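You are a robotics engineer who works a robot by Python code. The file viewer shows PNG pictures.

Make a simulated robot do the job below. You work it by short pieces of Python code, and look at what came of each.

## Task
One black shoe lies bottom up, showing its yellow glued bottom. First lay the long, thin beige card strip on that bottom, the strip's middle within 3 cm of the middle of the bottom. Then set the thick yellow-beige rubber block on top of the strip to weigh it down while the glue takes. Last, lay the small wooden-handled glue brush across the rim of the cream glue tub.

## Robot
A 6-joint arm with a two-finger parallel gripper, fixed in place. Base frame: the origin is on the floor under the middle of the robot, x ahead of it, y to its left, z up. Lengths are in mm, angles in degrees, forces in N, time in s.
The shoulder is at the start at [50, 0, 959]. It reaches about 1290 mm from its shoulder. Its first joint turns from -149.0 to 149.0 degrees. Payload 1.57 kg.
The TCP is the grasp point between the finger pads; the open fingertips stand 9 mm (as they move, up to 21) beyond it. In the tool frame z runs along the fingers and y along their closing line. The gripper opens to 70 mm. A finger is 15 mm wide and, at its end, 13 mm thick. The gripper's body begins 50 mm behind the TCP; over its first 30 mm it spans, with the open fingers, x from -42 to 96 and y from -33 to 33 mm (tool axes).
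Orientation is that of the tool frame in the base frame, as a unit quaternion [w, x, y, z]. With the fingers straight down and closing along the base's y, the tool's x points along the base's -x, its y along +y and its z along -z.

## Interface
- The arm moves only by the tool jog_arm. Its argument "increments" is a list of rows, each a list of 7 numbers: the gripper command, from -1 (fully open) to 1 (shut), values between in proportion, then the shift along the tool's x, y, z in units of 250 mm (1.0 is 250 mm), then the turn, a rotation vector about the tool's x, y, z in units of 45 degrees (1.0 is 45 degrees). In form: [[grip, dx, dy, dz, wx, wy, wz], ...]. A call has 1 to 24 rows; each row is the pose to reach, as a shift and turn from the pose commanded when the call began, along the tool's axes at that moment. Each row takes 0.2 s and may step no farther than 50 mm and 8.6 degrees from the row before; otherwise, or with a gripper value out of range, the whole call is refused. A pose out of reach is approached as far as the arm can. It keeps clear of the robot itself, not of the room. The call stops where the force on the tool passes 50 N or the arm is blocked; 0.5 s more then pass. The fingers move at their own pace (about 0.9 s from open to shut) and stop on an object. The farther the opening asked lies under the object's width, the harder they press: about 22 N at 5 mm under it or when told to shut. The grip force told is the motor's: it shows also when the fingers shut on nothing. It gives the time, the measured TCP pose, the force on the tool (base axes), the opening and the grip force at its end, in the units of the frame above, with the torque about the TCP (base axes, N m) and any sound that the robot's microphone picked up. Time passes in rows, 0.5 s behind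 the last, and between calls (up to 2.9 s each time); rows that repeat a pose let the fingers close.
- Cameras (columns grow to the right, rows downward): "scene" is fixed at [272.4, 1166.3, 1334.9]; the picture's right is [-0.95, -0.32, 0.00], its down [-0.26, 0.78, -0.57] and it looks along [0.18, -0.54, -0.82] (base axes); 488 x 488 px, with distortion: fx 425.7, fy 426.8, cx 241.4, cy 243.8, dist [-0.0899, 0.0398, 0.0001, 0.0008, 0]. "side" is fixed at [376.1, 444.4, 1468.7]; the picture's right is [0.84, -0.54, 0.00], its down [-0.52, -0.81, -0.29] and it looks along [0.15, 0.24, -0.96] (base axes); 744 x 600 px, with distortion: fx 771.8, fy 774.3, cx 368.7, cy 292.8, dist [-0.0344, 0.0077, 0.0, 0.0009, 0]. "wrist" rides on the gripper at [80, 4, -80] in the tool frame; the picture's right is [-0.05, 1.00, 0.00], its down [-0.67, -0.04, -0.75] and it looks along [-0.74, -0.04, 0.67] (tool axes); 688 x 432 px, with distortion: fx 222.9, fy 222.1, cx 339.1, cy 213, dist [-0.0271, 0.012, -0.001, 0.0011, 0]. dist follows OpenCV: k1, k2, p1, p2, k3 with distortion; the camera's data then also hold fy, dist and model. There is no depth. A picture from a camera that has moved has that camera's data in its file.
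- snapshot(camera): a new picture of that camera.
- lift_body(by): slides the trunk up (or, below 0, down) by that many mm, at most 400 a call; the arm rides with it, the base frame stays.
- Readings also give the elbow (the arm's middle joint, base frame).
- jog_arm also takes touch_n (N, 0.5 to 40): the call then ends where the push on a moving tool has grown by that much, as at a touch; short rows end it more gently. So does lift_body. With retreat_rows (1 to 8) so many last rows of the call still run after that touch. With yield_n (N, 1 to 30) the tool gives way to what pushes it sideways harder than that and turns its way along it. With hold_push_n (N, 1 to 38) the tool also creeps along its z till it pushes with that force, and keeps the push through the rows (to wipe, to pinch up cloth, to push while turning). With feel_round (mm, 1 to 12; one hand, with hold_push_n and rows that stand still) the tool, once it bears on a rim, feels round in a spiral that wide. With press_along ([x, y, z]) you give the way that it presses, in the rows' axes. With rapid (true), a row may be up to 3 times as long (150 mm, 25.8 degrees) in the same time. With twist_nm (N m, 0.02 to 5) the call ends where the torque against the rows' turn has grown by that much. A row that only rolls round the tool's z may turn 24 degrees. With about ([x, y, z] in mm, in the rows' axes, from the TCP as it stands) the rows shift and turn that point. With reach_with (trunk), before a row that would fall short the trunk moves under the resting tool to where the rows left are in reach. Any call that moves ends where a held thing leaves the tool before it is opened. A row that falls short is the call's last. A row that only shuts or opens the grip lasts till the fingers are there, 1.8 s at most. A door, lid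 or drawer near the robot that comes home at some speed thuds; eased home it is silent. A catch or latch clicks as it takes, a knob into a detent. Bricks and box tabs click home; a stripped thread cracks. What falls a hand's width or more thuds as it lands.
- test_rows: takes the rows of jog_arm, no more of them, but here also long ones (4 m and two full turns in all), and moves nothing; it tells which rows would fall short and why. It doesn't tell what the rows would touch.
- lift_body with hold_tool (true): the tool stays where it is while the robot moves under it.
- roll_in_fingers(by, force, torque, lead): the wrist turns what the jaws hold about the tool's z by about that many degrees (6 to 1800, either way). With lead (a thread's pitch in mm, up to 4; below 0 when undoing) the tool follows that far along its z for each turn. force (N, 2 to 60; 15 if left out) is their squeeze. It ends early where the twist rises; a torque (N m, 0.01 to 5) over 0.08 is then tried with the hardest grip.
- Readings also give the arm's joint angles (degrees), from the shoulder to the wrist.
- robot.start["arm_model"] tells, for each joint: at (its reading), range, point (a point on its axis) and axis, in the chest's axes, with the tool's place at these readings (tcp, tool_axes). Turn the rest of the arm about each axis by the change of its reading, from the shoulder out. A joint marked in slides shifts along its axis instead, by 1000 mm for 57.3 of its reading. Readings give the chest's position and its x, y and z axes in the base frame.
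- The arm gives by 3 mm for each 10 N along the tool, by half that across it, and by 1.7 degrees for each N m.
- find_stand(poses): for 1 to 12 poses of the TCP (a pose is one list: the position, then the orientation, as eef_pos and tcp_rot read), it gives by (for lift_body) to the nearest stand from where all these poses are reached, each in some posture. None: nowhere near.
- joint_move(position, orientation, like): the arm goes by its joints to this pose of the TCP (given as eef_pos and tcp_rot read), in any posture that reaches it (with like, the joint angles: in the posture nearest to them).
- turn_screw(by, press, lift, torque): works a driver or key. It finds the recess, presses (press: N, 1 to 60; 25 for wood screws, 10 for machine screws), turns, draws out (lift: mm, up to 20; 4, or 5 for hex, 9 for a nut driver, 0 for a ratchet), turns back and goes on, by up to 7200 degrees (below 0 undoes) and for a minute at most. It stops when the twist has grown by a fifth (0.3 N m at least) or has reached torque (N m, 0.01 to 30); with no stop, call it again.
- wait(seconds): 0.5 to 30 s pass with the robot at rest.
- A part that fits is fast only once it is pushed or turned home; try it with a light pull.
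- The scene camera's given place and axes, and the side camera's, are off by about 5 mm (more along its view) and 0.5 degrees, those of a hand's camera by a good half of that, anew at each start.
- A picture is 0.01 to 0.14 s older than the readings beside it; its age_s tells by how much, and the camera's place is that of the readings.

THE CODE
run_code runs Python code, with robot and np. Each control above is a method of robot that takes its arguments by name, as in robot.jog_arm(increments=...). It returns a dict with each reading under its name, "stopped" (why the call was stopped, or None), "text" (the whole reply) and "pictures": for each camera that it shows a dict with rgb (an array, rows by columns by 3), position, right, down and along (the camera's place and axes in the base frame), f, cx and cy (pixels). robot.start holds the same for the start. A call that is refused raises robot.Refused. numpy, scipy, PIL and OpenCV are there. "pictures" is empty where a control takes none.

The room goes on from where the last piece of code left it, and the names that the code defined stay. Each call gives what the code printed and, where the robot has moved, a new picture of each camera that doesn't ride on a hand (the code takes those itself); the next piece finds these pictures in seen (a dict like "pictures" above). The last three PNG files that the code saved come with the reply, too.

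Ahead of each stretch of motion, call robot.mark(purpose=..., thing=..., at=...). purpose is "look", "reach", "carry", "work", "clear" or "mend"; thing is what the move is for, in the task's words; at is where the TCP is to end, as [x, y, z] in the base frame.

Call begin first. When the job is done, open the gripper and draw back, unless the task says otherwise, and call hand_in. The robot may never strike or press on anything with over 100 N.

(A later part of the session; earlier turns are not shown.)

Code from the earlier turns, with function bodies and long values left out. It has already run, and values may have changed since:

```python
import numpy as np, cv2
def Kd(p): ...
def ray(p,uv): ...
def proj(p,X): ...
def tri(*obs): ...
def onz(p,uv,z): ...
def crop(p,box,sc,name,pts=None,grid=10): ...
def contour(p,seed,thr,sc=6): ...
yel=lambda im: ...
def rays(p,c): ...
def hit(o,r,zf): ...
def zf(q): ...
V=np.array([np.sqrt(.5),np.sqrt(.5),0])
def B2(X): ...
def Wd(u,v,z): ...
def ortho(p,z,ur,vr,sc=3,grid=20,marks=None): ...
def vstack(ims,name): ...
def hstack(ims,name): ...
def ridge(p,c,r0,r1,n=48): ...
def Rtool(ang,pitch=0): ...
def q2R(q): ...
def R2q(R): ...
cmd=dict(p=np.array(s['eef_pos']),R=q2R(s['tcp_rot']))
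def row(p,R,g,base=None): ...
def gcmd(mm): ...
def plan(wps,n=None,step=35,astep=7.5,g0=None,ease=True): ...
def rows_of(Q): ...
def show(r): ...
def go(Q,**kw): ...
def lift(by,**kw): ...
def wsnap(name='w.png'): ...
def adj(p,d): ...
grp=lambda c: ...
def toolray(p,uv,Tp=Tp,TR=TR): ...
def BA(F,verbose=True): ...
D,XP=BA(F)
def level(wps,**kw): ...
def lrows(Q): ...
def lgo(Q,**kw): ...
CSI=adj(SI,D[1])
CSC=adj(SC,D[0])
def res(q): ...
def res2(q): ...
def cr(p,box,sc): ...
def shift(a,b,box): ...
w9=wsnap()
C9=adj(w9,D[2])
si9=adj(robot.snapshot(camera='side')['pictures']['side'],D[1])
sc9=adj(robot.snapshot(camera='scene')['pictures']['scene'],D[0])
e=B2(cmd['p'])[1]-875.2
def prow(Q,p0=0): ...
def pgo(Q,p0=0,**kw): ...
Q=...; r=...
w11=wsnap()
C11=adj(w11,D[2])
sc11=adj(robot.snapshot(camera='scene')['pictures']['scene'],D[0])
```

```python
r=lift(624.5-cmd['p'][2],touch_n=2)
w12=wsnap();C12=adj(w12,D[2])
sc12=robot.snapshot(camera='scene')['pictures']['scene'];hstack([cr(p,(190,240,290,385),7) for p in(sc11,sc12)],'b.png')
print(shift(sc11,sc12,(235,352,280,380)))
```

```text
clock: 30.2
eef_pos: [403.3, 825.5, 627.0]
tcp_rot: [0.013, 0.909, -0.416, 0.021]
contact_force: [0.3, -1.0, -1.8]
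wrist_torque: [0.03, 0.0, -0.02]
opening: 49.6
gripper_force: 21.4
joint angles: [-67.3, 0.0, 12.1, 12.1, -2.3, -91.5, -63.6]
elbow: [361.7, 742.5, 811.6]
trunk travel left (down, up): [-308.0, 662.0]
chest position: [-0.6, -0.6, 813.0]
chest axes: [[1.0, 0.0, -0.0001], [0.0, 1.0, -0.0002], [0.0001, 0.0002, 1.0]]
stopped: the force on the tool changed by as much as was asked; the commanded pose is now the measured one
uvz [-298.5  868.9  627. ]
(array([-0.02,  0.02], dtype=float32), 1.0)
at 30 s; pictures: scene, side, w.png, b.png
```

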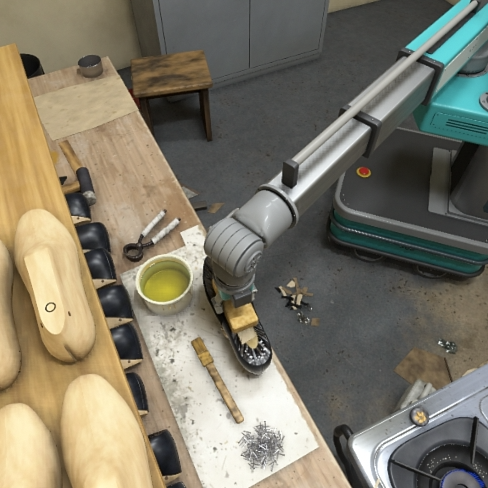

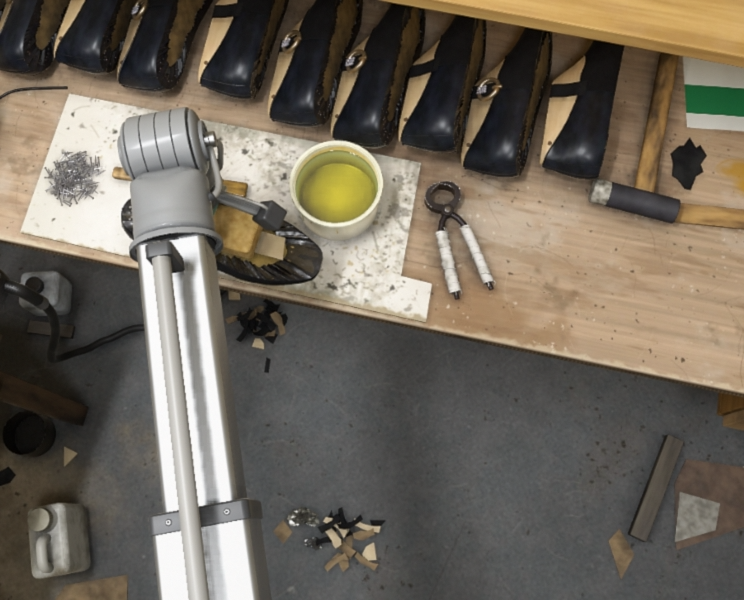

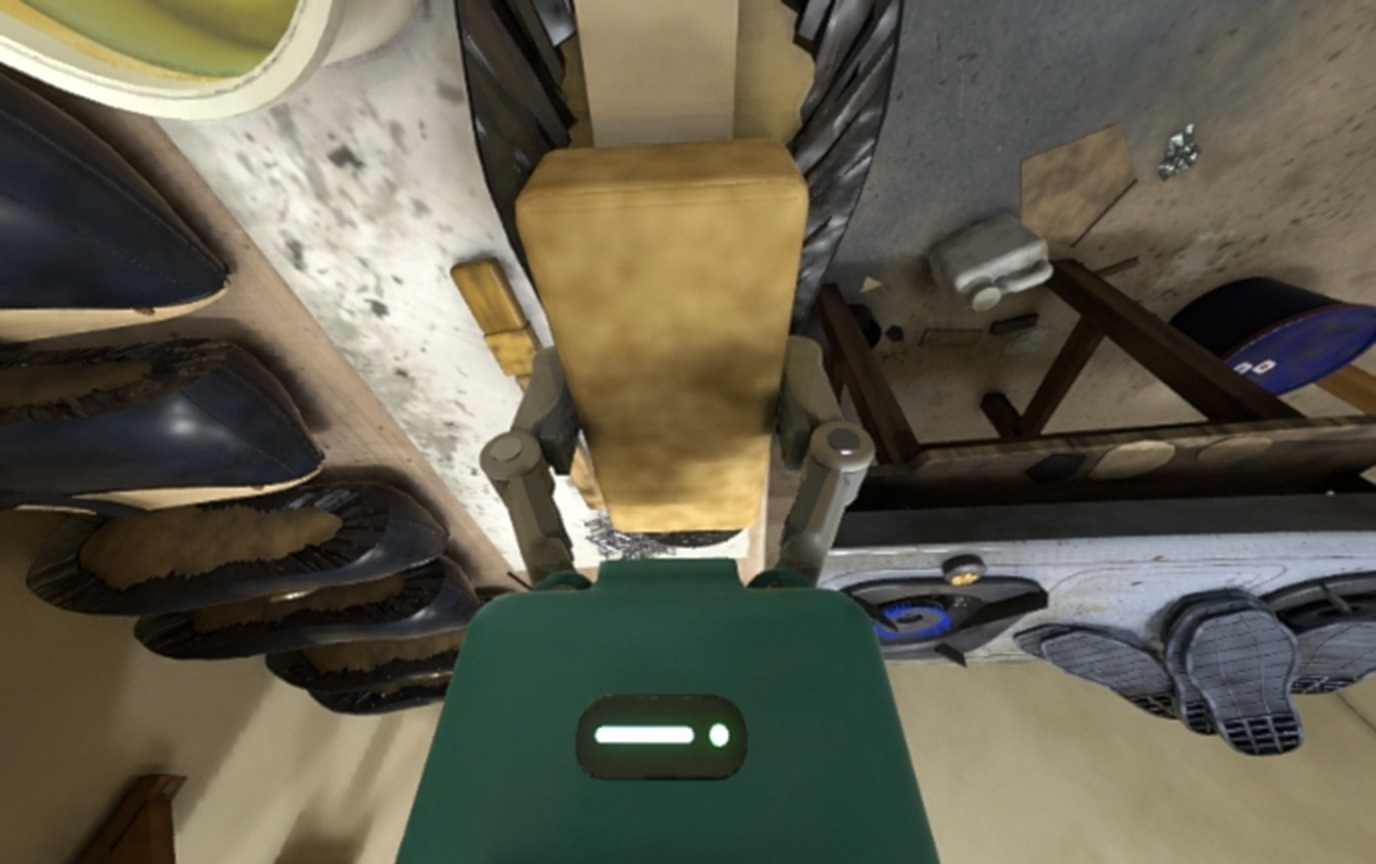

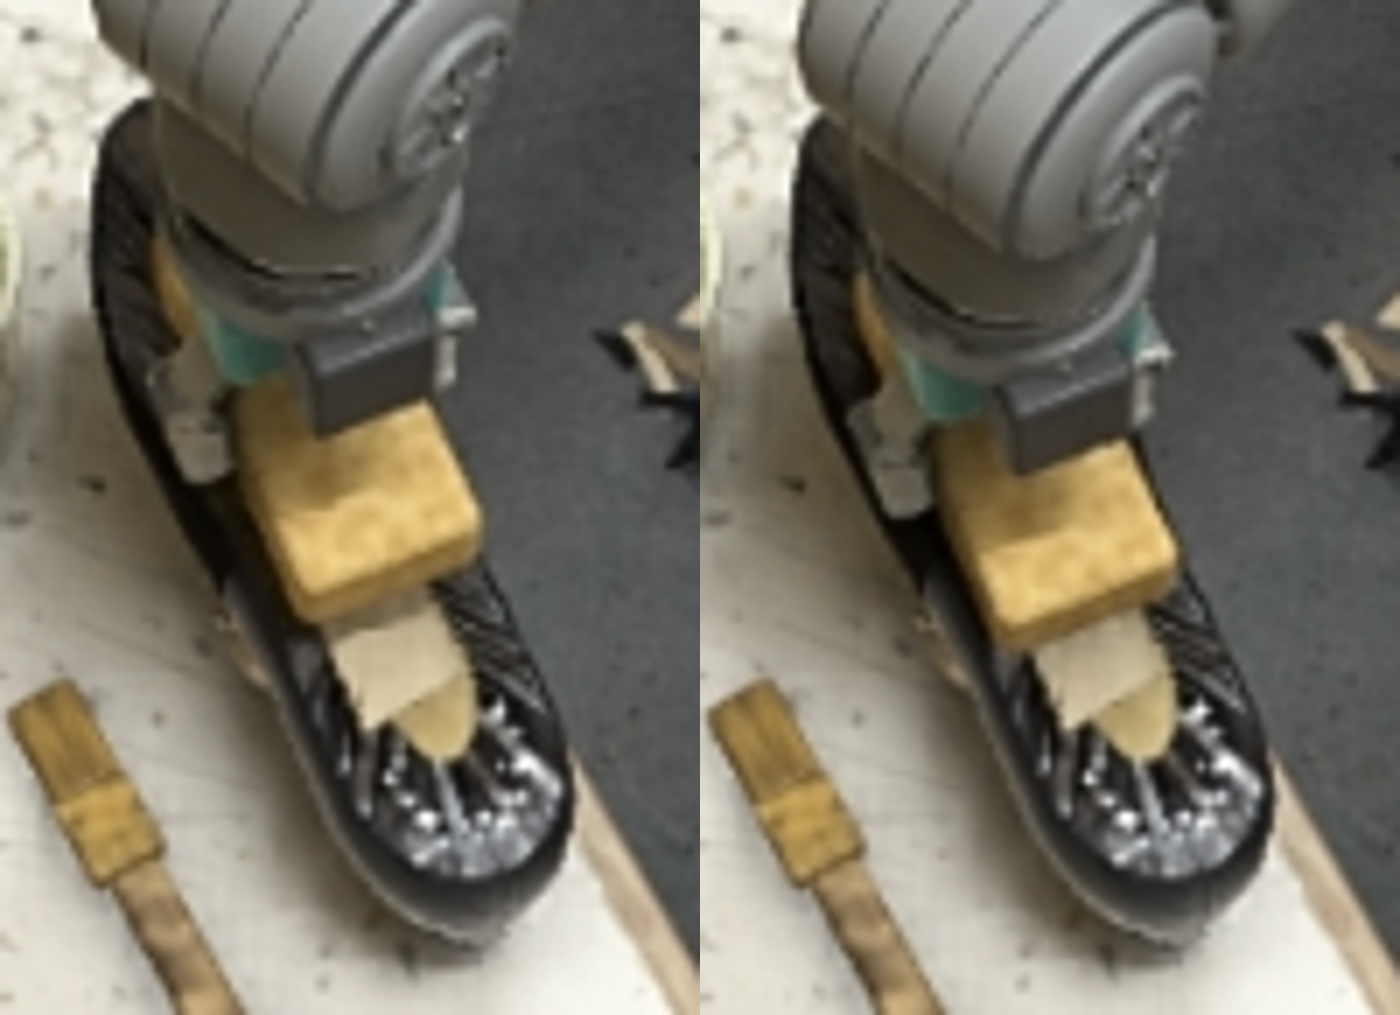

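```python
robot.mark(purpose='clear',thing='yellow-beige rubber block',at=list(map(float,cmd['p']+[0,0,35])))
r=robot.jog_arm(increments=[[gcmd(66),0,0,0,0,0,0]]);cmd['g']=66;print(r['opening'],r['contact_force'])
r=lift(35)
w13=wsnap();C13=adj(w13,D[2])
sc13=robot.snapshot(camera='scene')['pictures']['scene'];hstack([cr(p,(190,240,290,385),7) for p in(sc12,sc13)],'b.png')
print(shift(sc12,sc13,(235,352,280,380)))
vstack([ortho(p,529,(-500,-270),(915,995),5,grid=10) for p in(CSI,CSC,C13)],'a.png')
```

```text
65.5 [0.4, 0.2, 0.0]
clock: 32.1
eef_pos: [404.4, 826.8, 661.0]
tcp_rot: [0.013, 0.909, -0.416, 0.021]
contact_force: [0.5, -0.1, -0.4]
wrist_torque: [-0.01, -0.03, 0.02]
opening: 65.5
gripper_force: 0.0
joint angles: [-67.3, 0.0, 12.1, 12.1, -2.4, -91.5, -63.6]
elbow: [360.8, 741.6, 849.7]
trunk travel left (down, up): [-343.0, 627.0]
chest position: [-0.1, 0.4, 848.2]
chest axes: [[1.0, 0.0, 0.0], [0.0, 1.0, -0.0001], [0.0, 0.0001, 1.0]]
uvz [-298.7  870.6  661. ]
(array([ 0.02, -0.03], dtype=float32), 1.0)
at 32 s; pictures: scene, side, w.png, b.png, a.png
```

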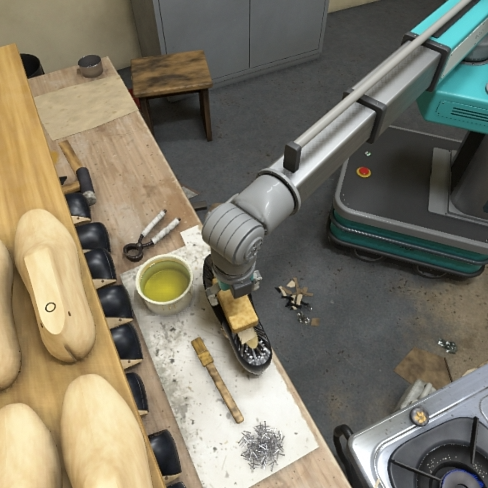

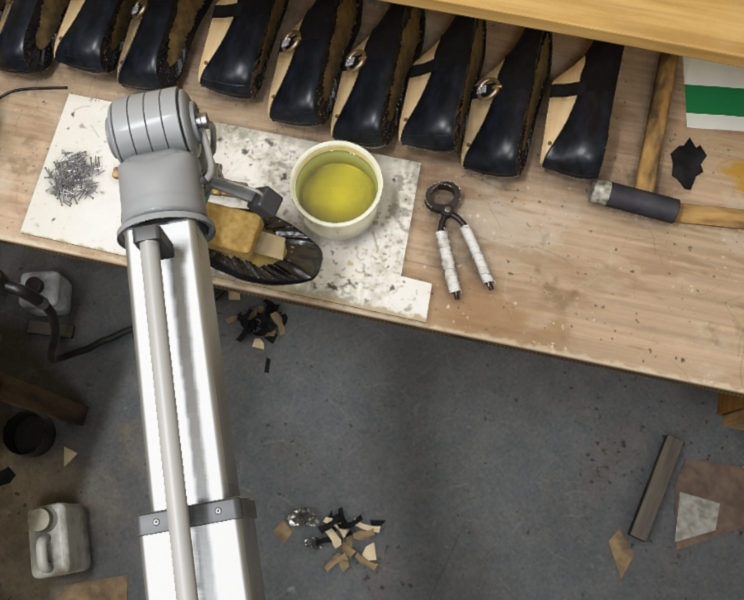

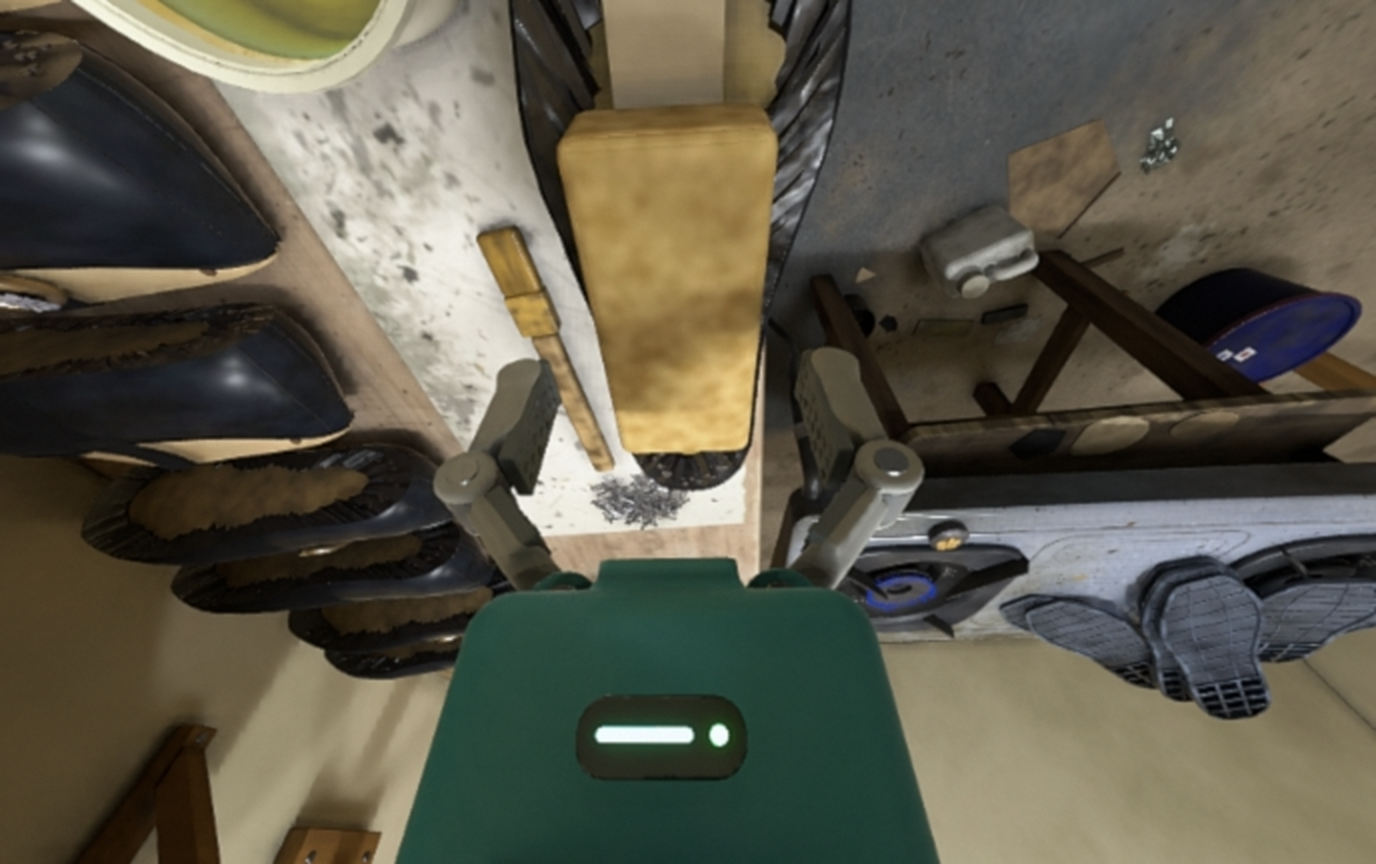

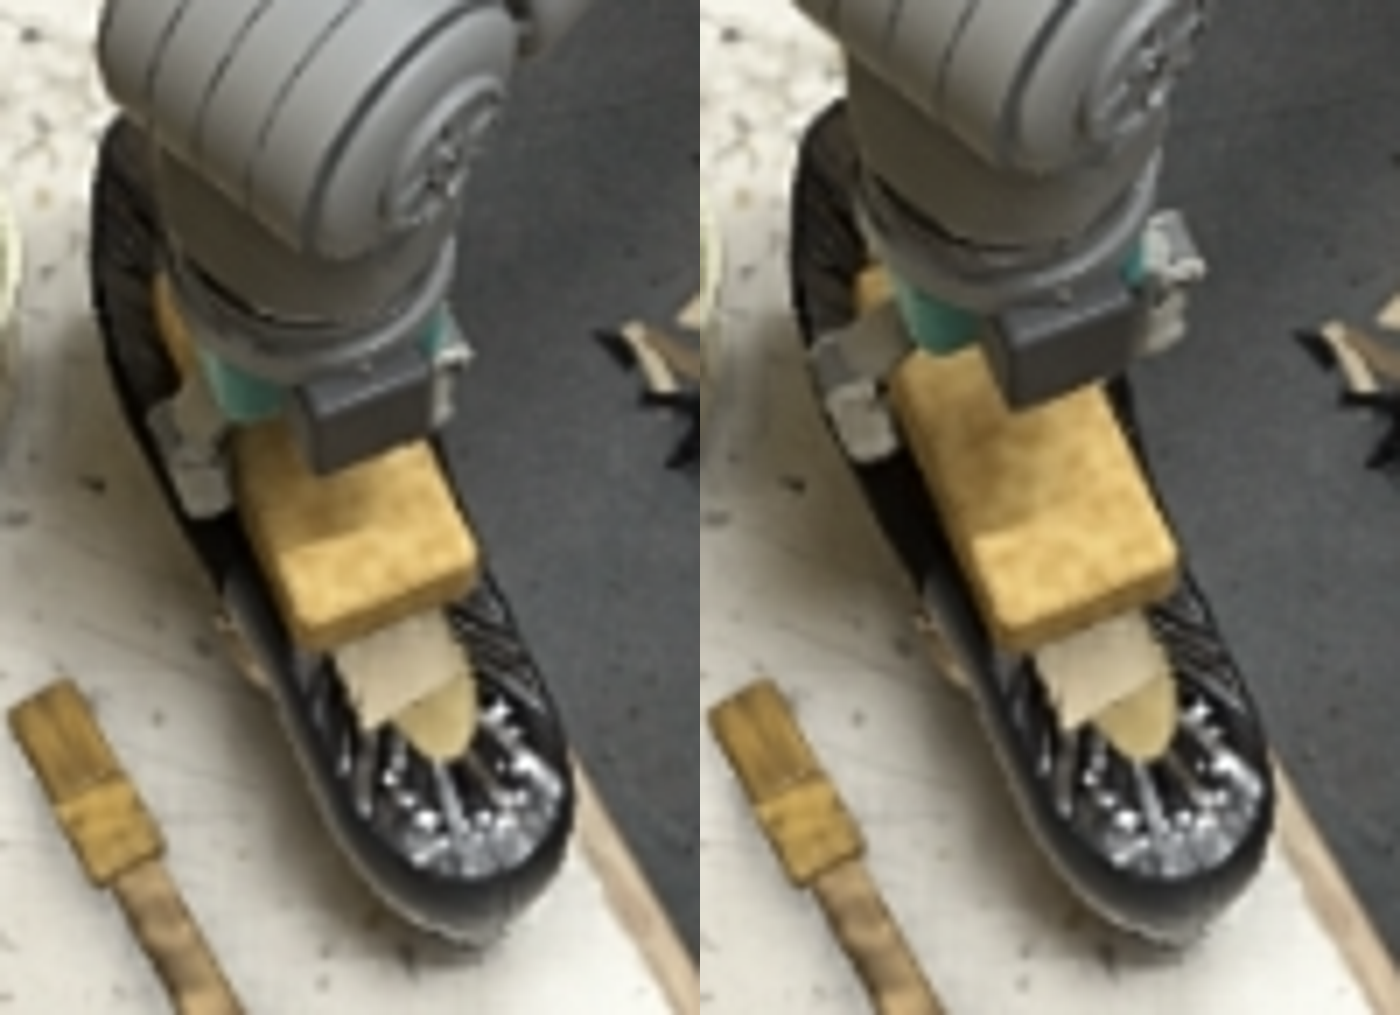

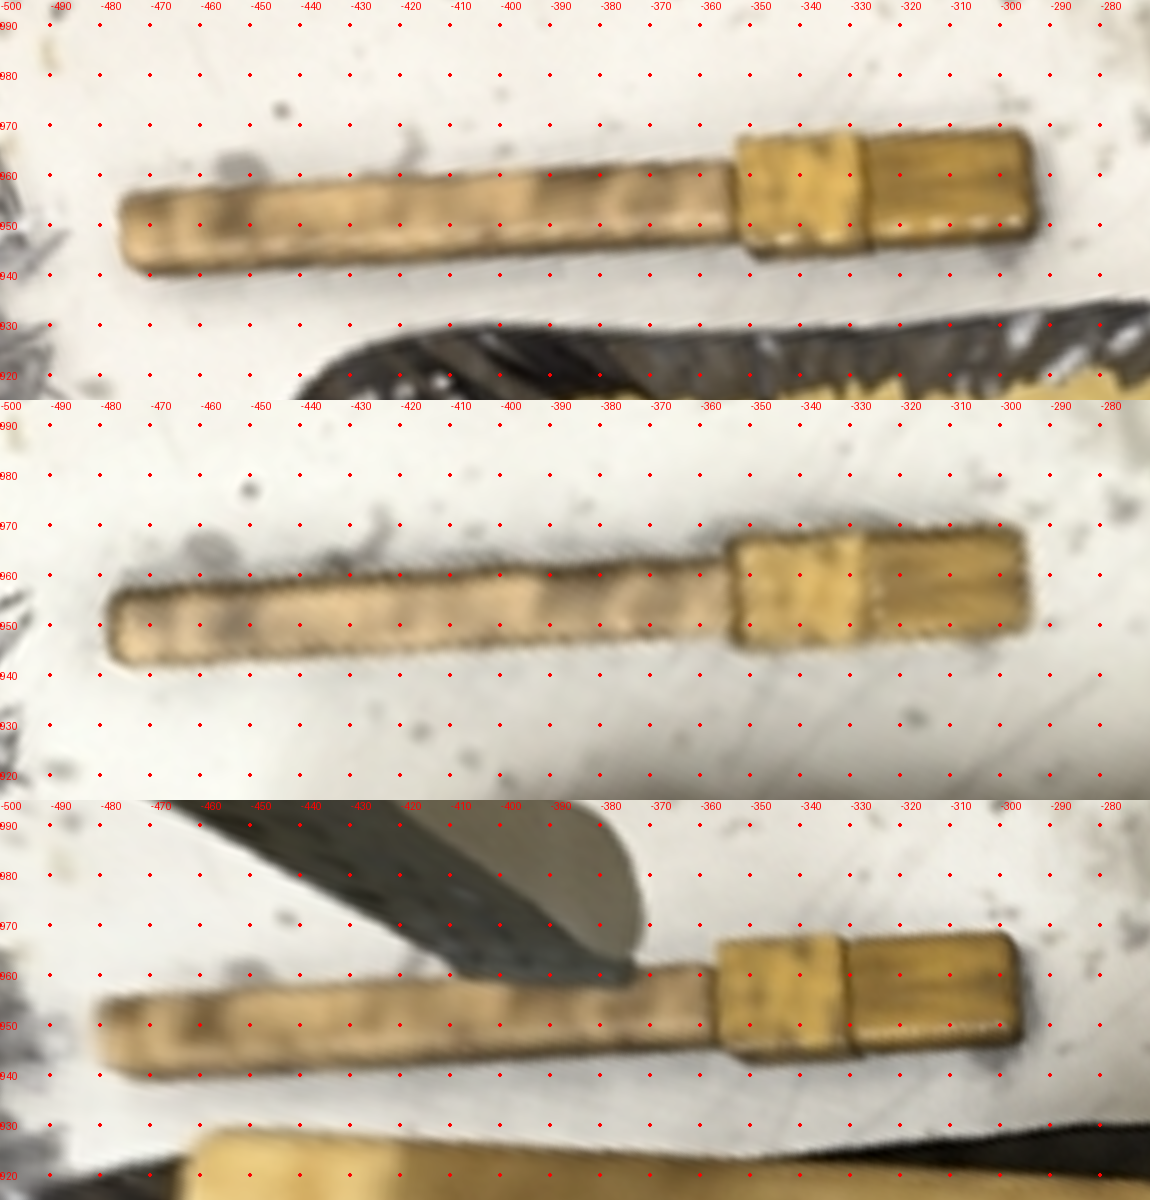

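```python
robot.mark(purpose='reach',thing='glue brush',at=list(map(float,Wd(-380,954,544.5))))
z=cmd['p'][2]
Q=plan([((-380,954,z),317.9,0,30)],n=7);Q[:,5]=[66,66,58,48,38,30,30]
r=pgo(Q,p0=3.2)
w14=wsnap();C14=adj(w14,D[2])
vstack([ortho(p,531,(-500,-270),(915,995),5,grid=10) for p in(C13,C14)],'a.png')
```

```text
clock: 34.0
eef_pos: [404.4, 943.6, 661.0]
tcp_rot: [0.003, 0.933, -0.36, -0.005]
contact_force: [0.5, -0.8, -0.2]
wrist_torque: [-0.03, 0.01, 0.02]
opening: 30.1
gripper_force: 0.1
joint angles: [-69.3, 0.0, 15.1, 15.1, 0.6, -90.3, -68.5]
elbow: [375.6, 850.4, 850.6]
joints allow a turn about the tool's z of: [240.0, -100.0]
trunk travel left (down, up): [-343.0, 627.0]
chest position: [-0.1, 0.4, 848.0]
chest axes: [[1.0, 0.0, 0.0], [0.0, 1.0, -0.0001], [0.0, 0.0001, 1.0]]
uvz [-381.3  953.2  661. ] ang 317.8 pitch -0.4
at 34 s; pictures: scene, side, w.png, a.png
```

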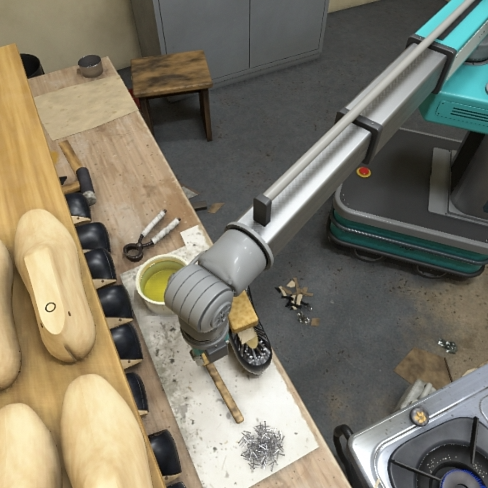

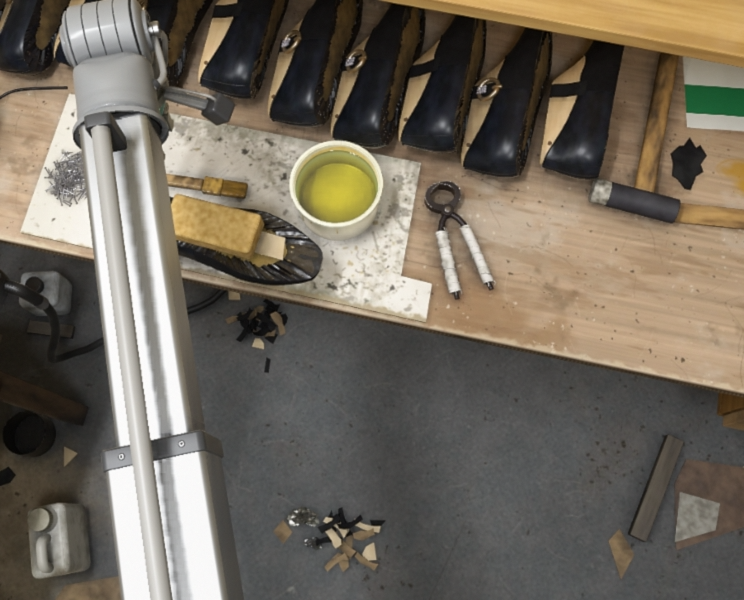

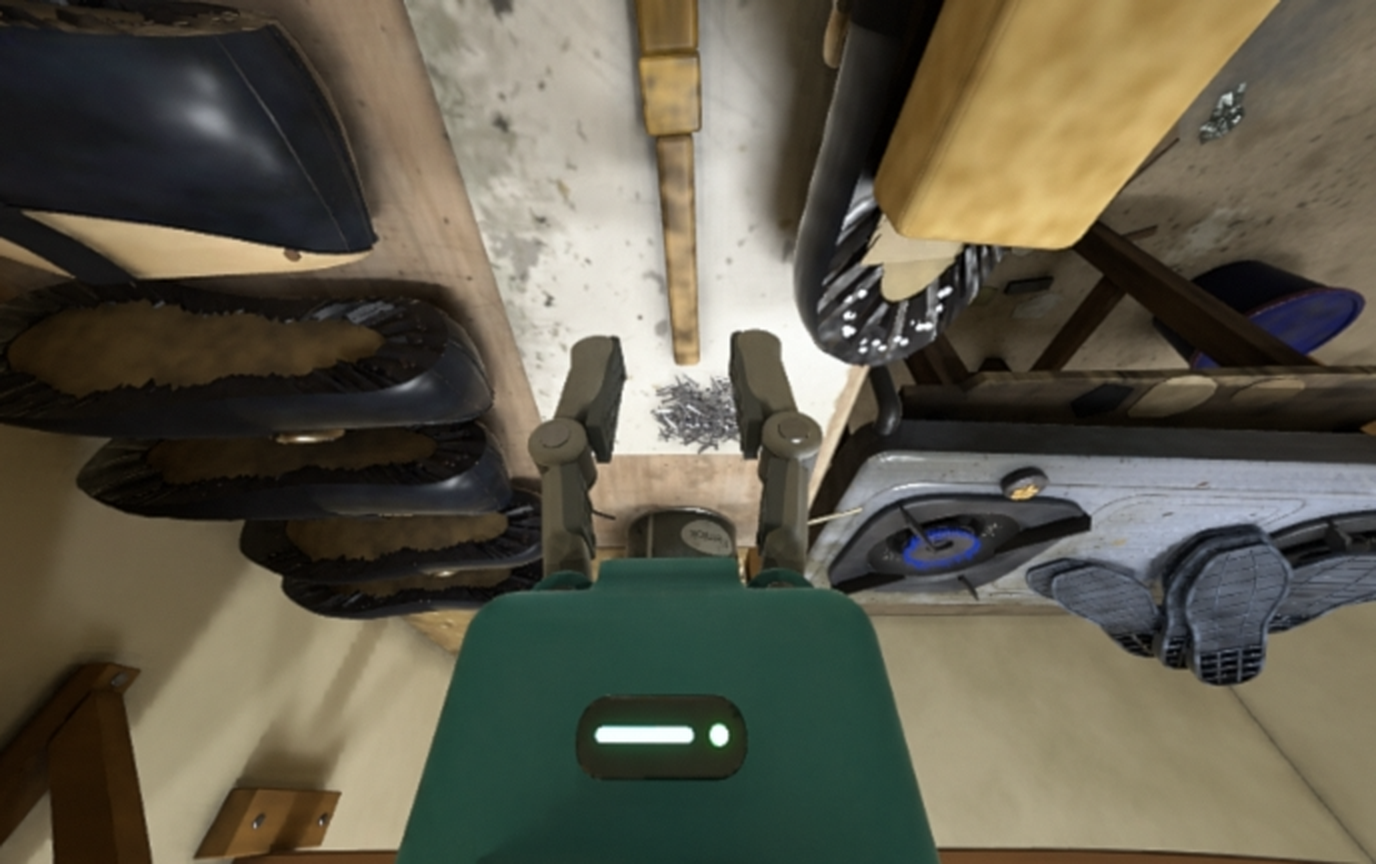

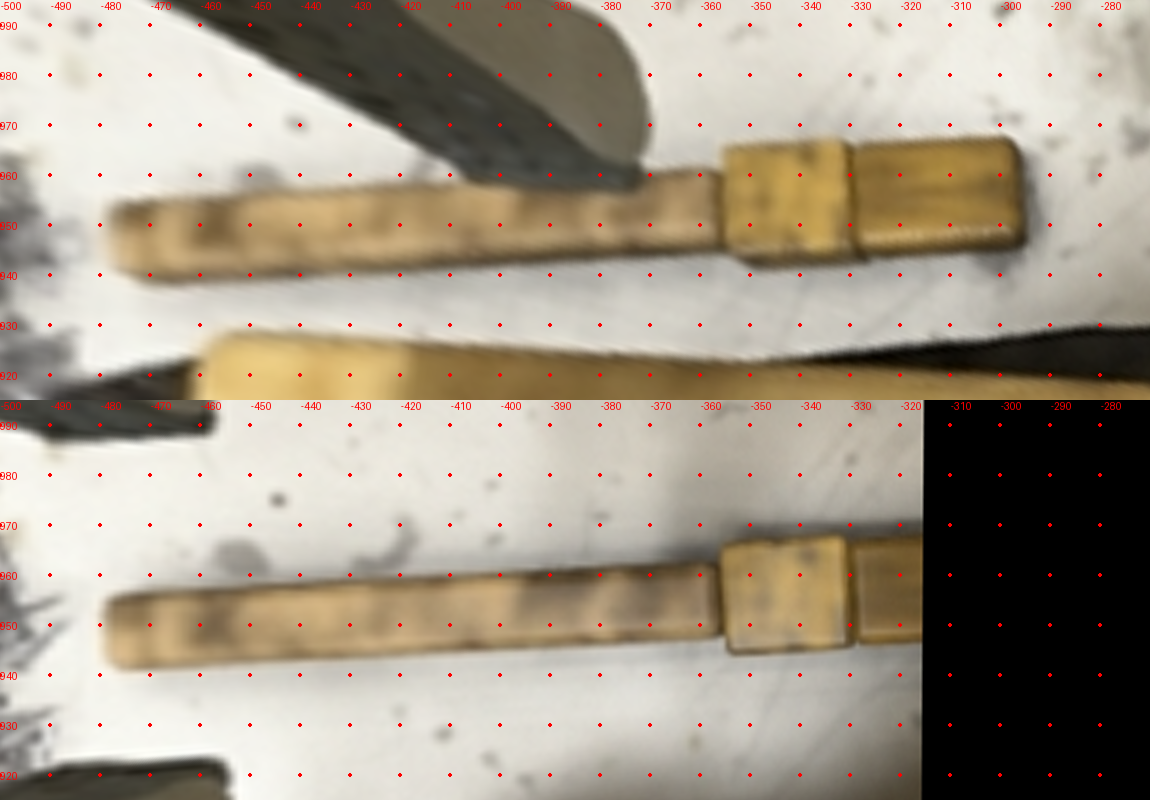

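```python
r=lift(543-cmd['p'][2])
w15=wsnap();C15=adj(w15,D[2]);crop(w15,(250,60,430,285),6,'a.png')
vstack([ortho(p,530,(-500,-270),(915,995),5,grid=10) for p in(C14,C15)],'b.png')
```

```text
clock: 35.7
eef_pos: [405.1, 944.3, 544.7]
tcp_rot: [0.002, 0.933, -0.361, -0.004]
contact_force: [0.2, -0.1, 5.5]
wrist_torque: [0.09, -0.15, -0.02]
opening: 30.5
gripper_force: 0.5
joint angles: [-69.3, 0.0, 15.1, 15.1, 0.5, -90.2, -68.5]
elbow: [370.4, 852.0, 727.2]
trunk travel left (down, up): [-225.0, 745.0]
chest position: [0.6, -0.4, 728.2]
chest axes: [[1.0, 0.0, 0.0003], [0.0, 1.0, 0.0005], [-0.0003, -0.0005, 1.0]]
uvz [-381.3  954.2  544.7]
at 36 s; pictures: scene, side, w.png, a.png, b.png
```

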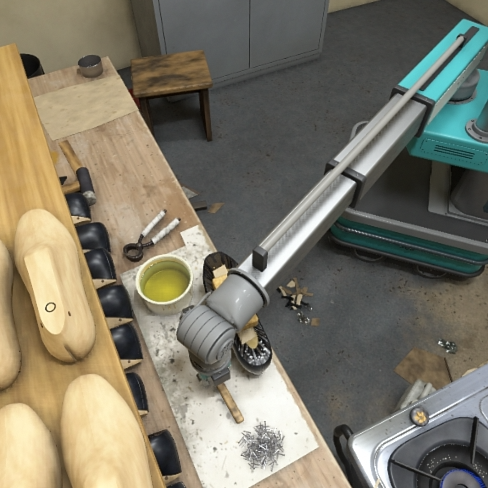

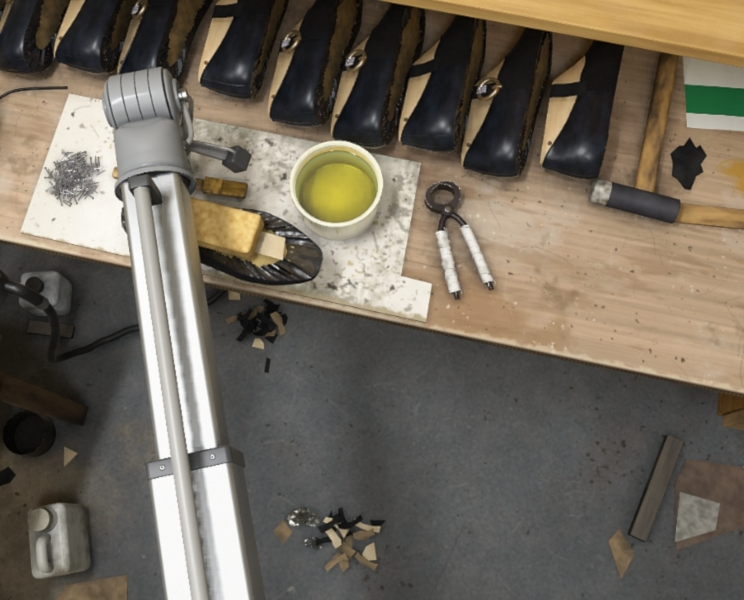

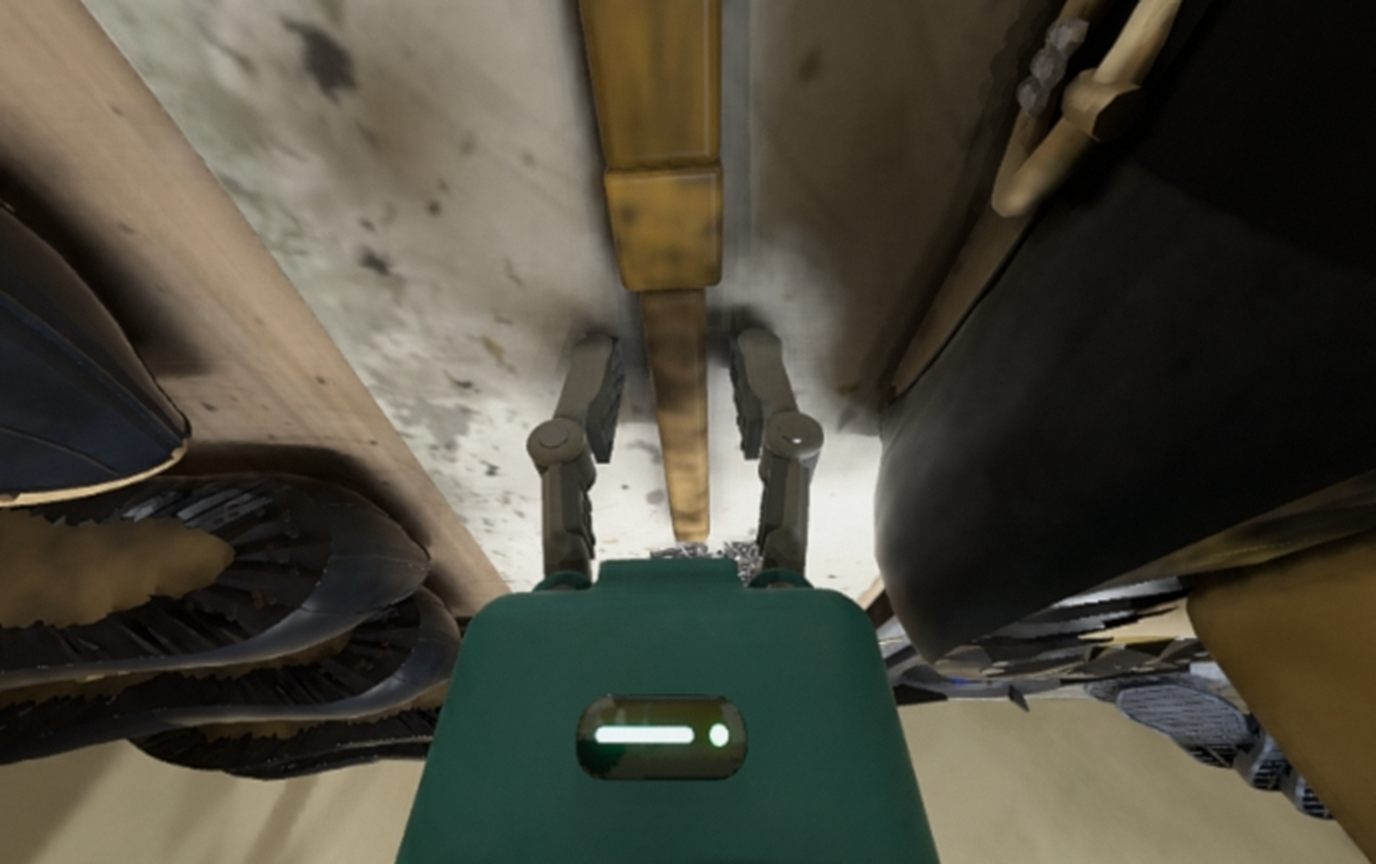

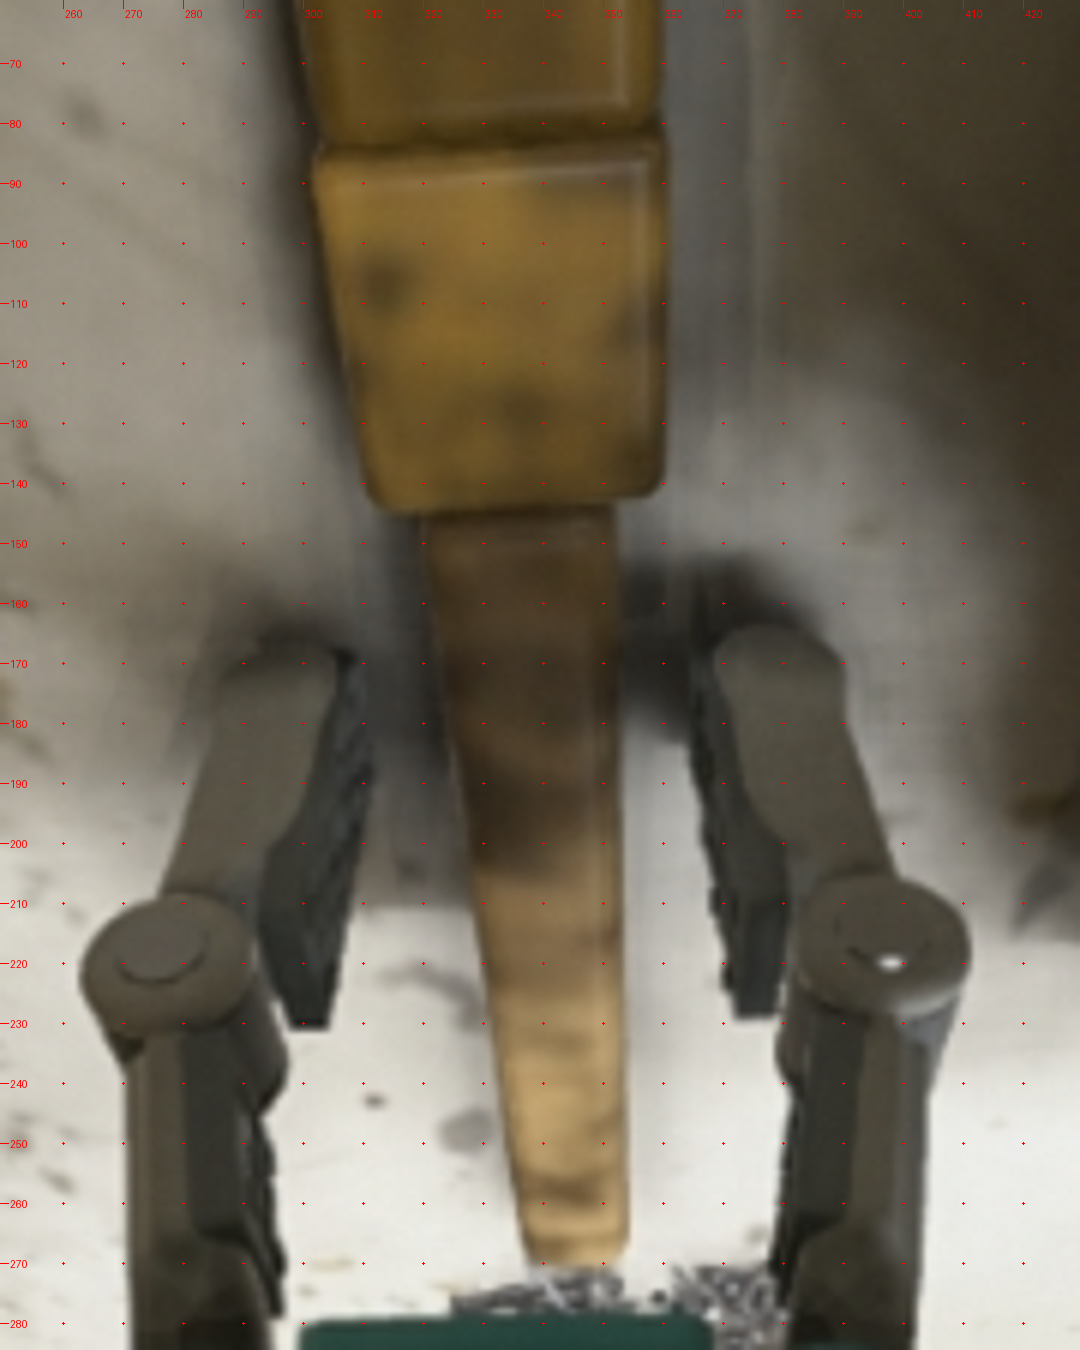

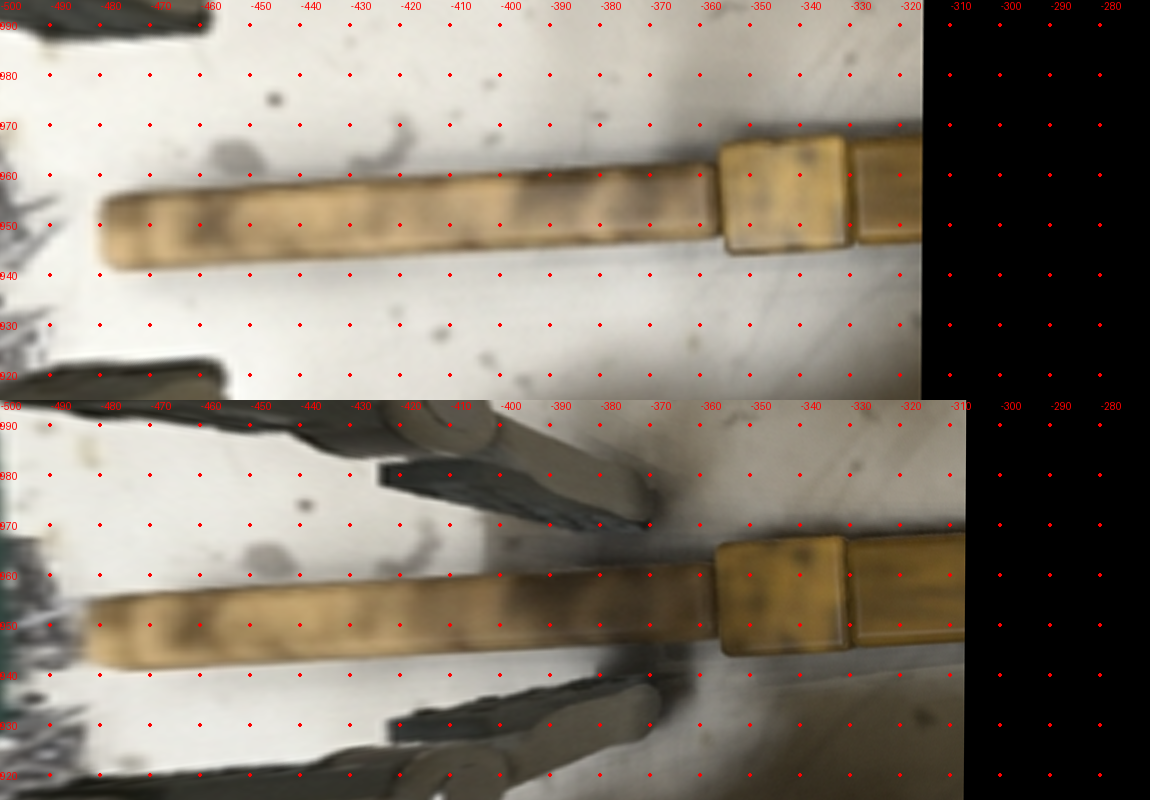

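```python
r=lift(2.5)
r=robot.jog_arm(increments=[[gcmd(8),0,0,0,0,0,0]]*2);cmd['g']=8;print(r['text'])
cmd['p']=np.array(r['eef_pos']);cmd['R']=q2R(r['tcp_rot']);print(B2(cmd['p']))
w16=wsnap();C16=adj(w16,D[2]);crop(w16,(250,60,430,285),6,'a.png')
```

```text
clock: 36.2
eef_pos: [404.9, 944.2, 545.8]
tcp_rot: [0.002, 0.933, -0.36, -0.004]
contact_force: [1.4, -0.6, -0.2]
wrist_torque: [0.0, 0.02, 0.0]
opening: 29.9
gripper_force: 0.1
joint angles: [-69.3, 0.0, 15.1, 15.1, 0.5, -90.2, -68.5]
elbow: [369.8, 847.8, 734.9]
trunk travel left (down, up): [-227.0, 743.0]
chest position: [0.4, 0.2, 732.8]
chest axes: [[1.0, 0.0, 0.0], [0.0, 1.0, 0.0], [0.0, 0.0, 1.0]]
uvz [-381.3  954.   545.8]
clock: 37.2
eef_pos: [404.9, 944.4, 545.6]
tcp_rot: [0.002, 0.933, -0.36, -0.004]
contact_force: [-0.2, -0.8, -0.3]
mean force: [0.08, -0.14, 0.05]
wrist_torque: [-0.02, 0.02, 0.01]
opening: 15.9
gripper_force: 16.0
joint angles: [-69.3, 0.0, 15.1, 15.1, 0.5, -90.3, -68.5]
elbow: [369.8, 847.8, 734.9]
joints allow a turn about the tool's z of: [240.0, -100.0]
trunk travel left (down, up): [-227.0, 743.0]
chest position: [0.4, 0.3, 732.8]
chest axes: [[1.0, 0.0, 0.0], [0.0, 1.0, -0.0001], [0.0, 0.0001, 1.0]]
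[-381.48410845  954.09917986  545.6       ]
at 37 s; pictures: scene, side, w.png, a.png
```

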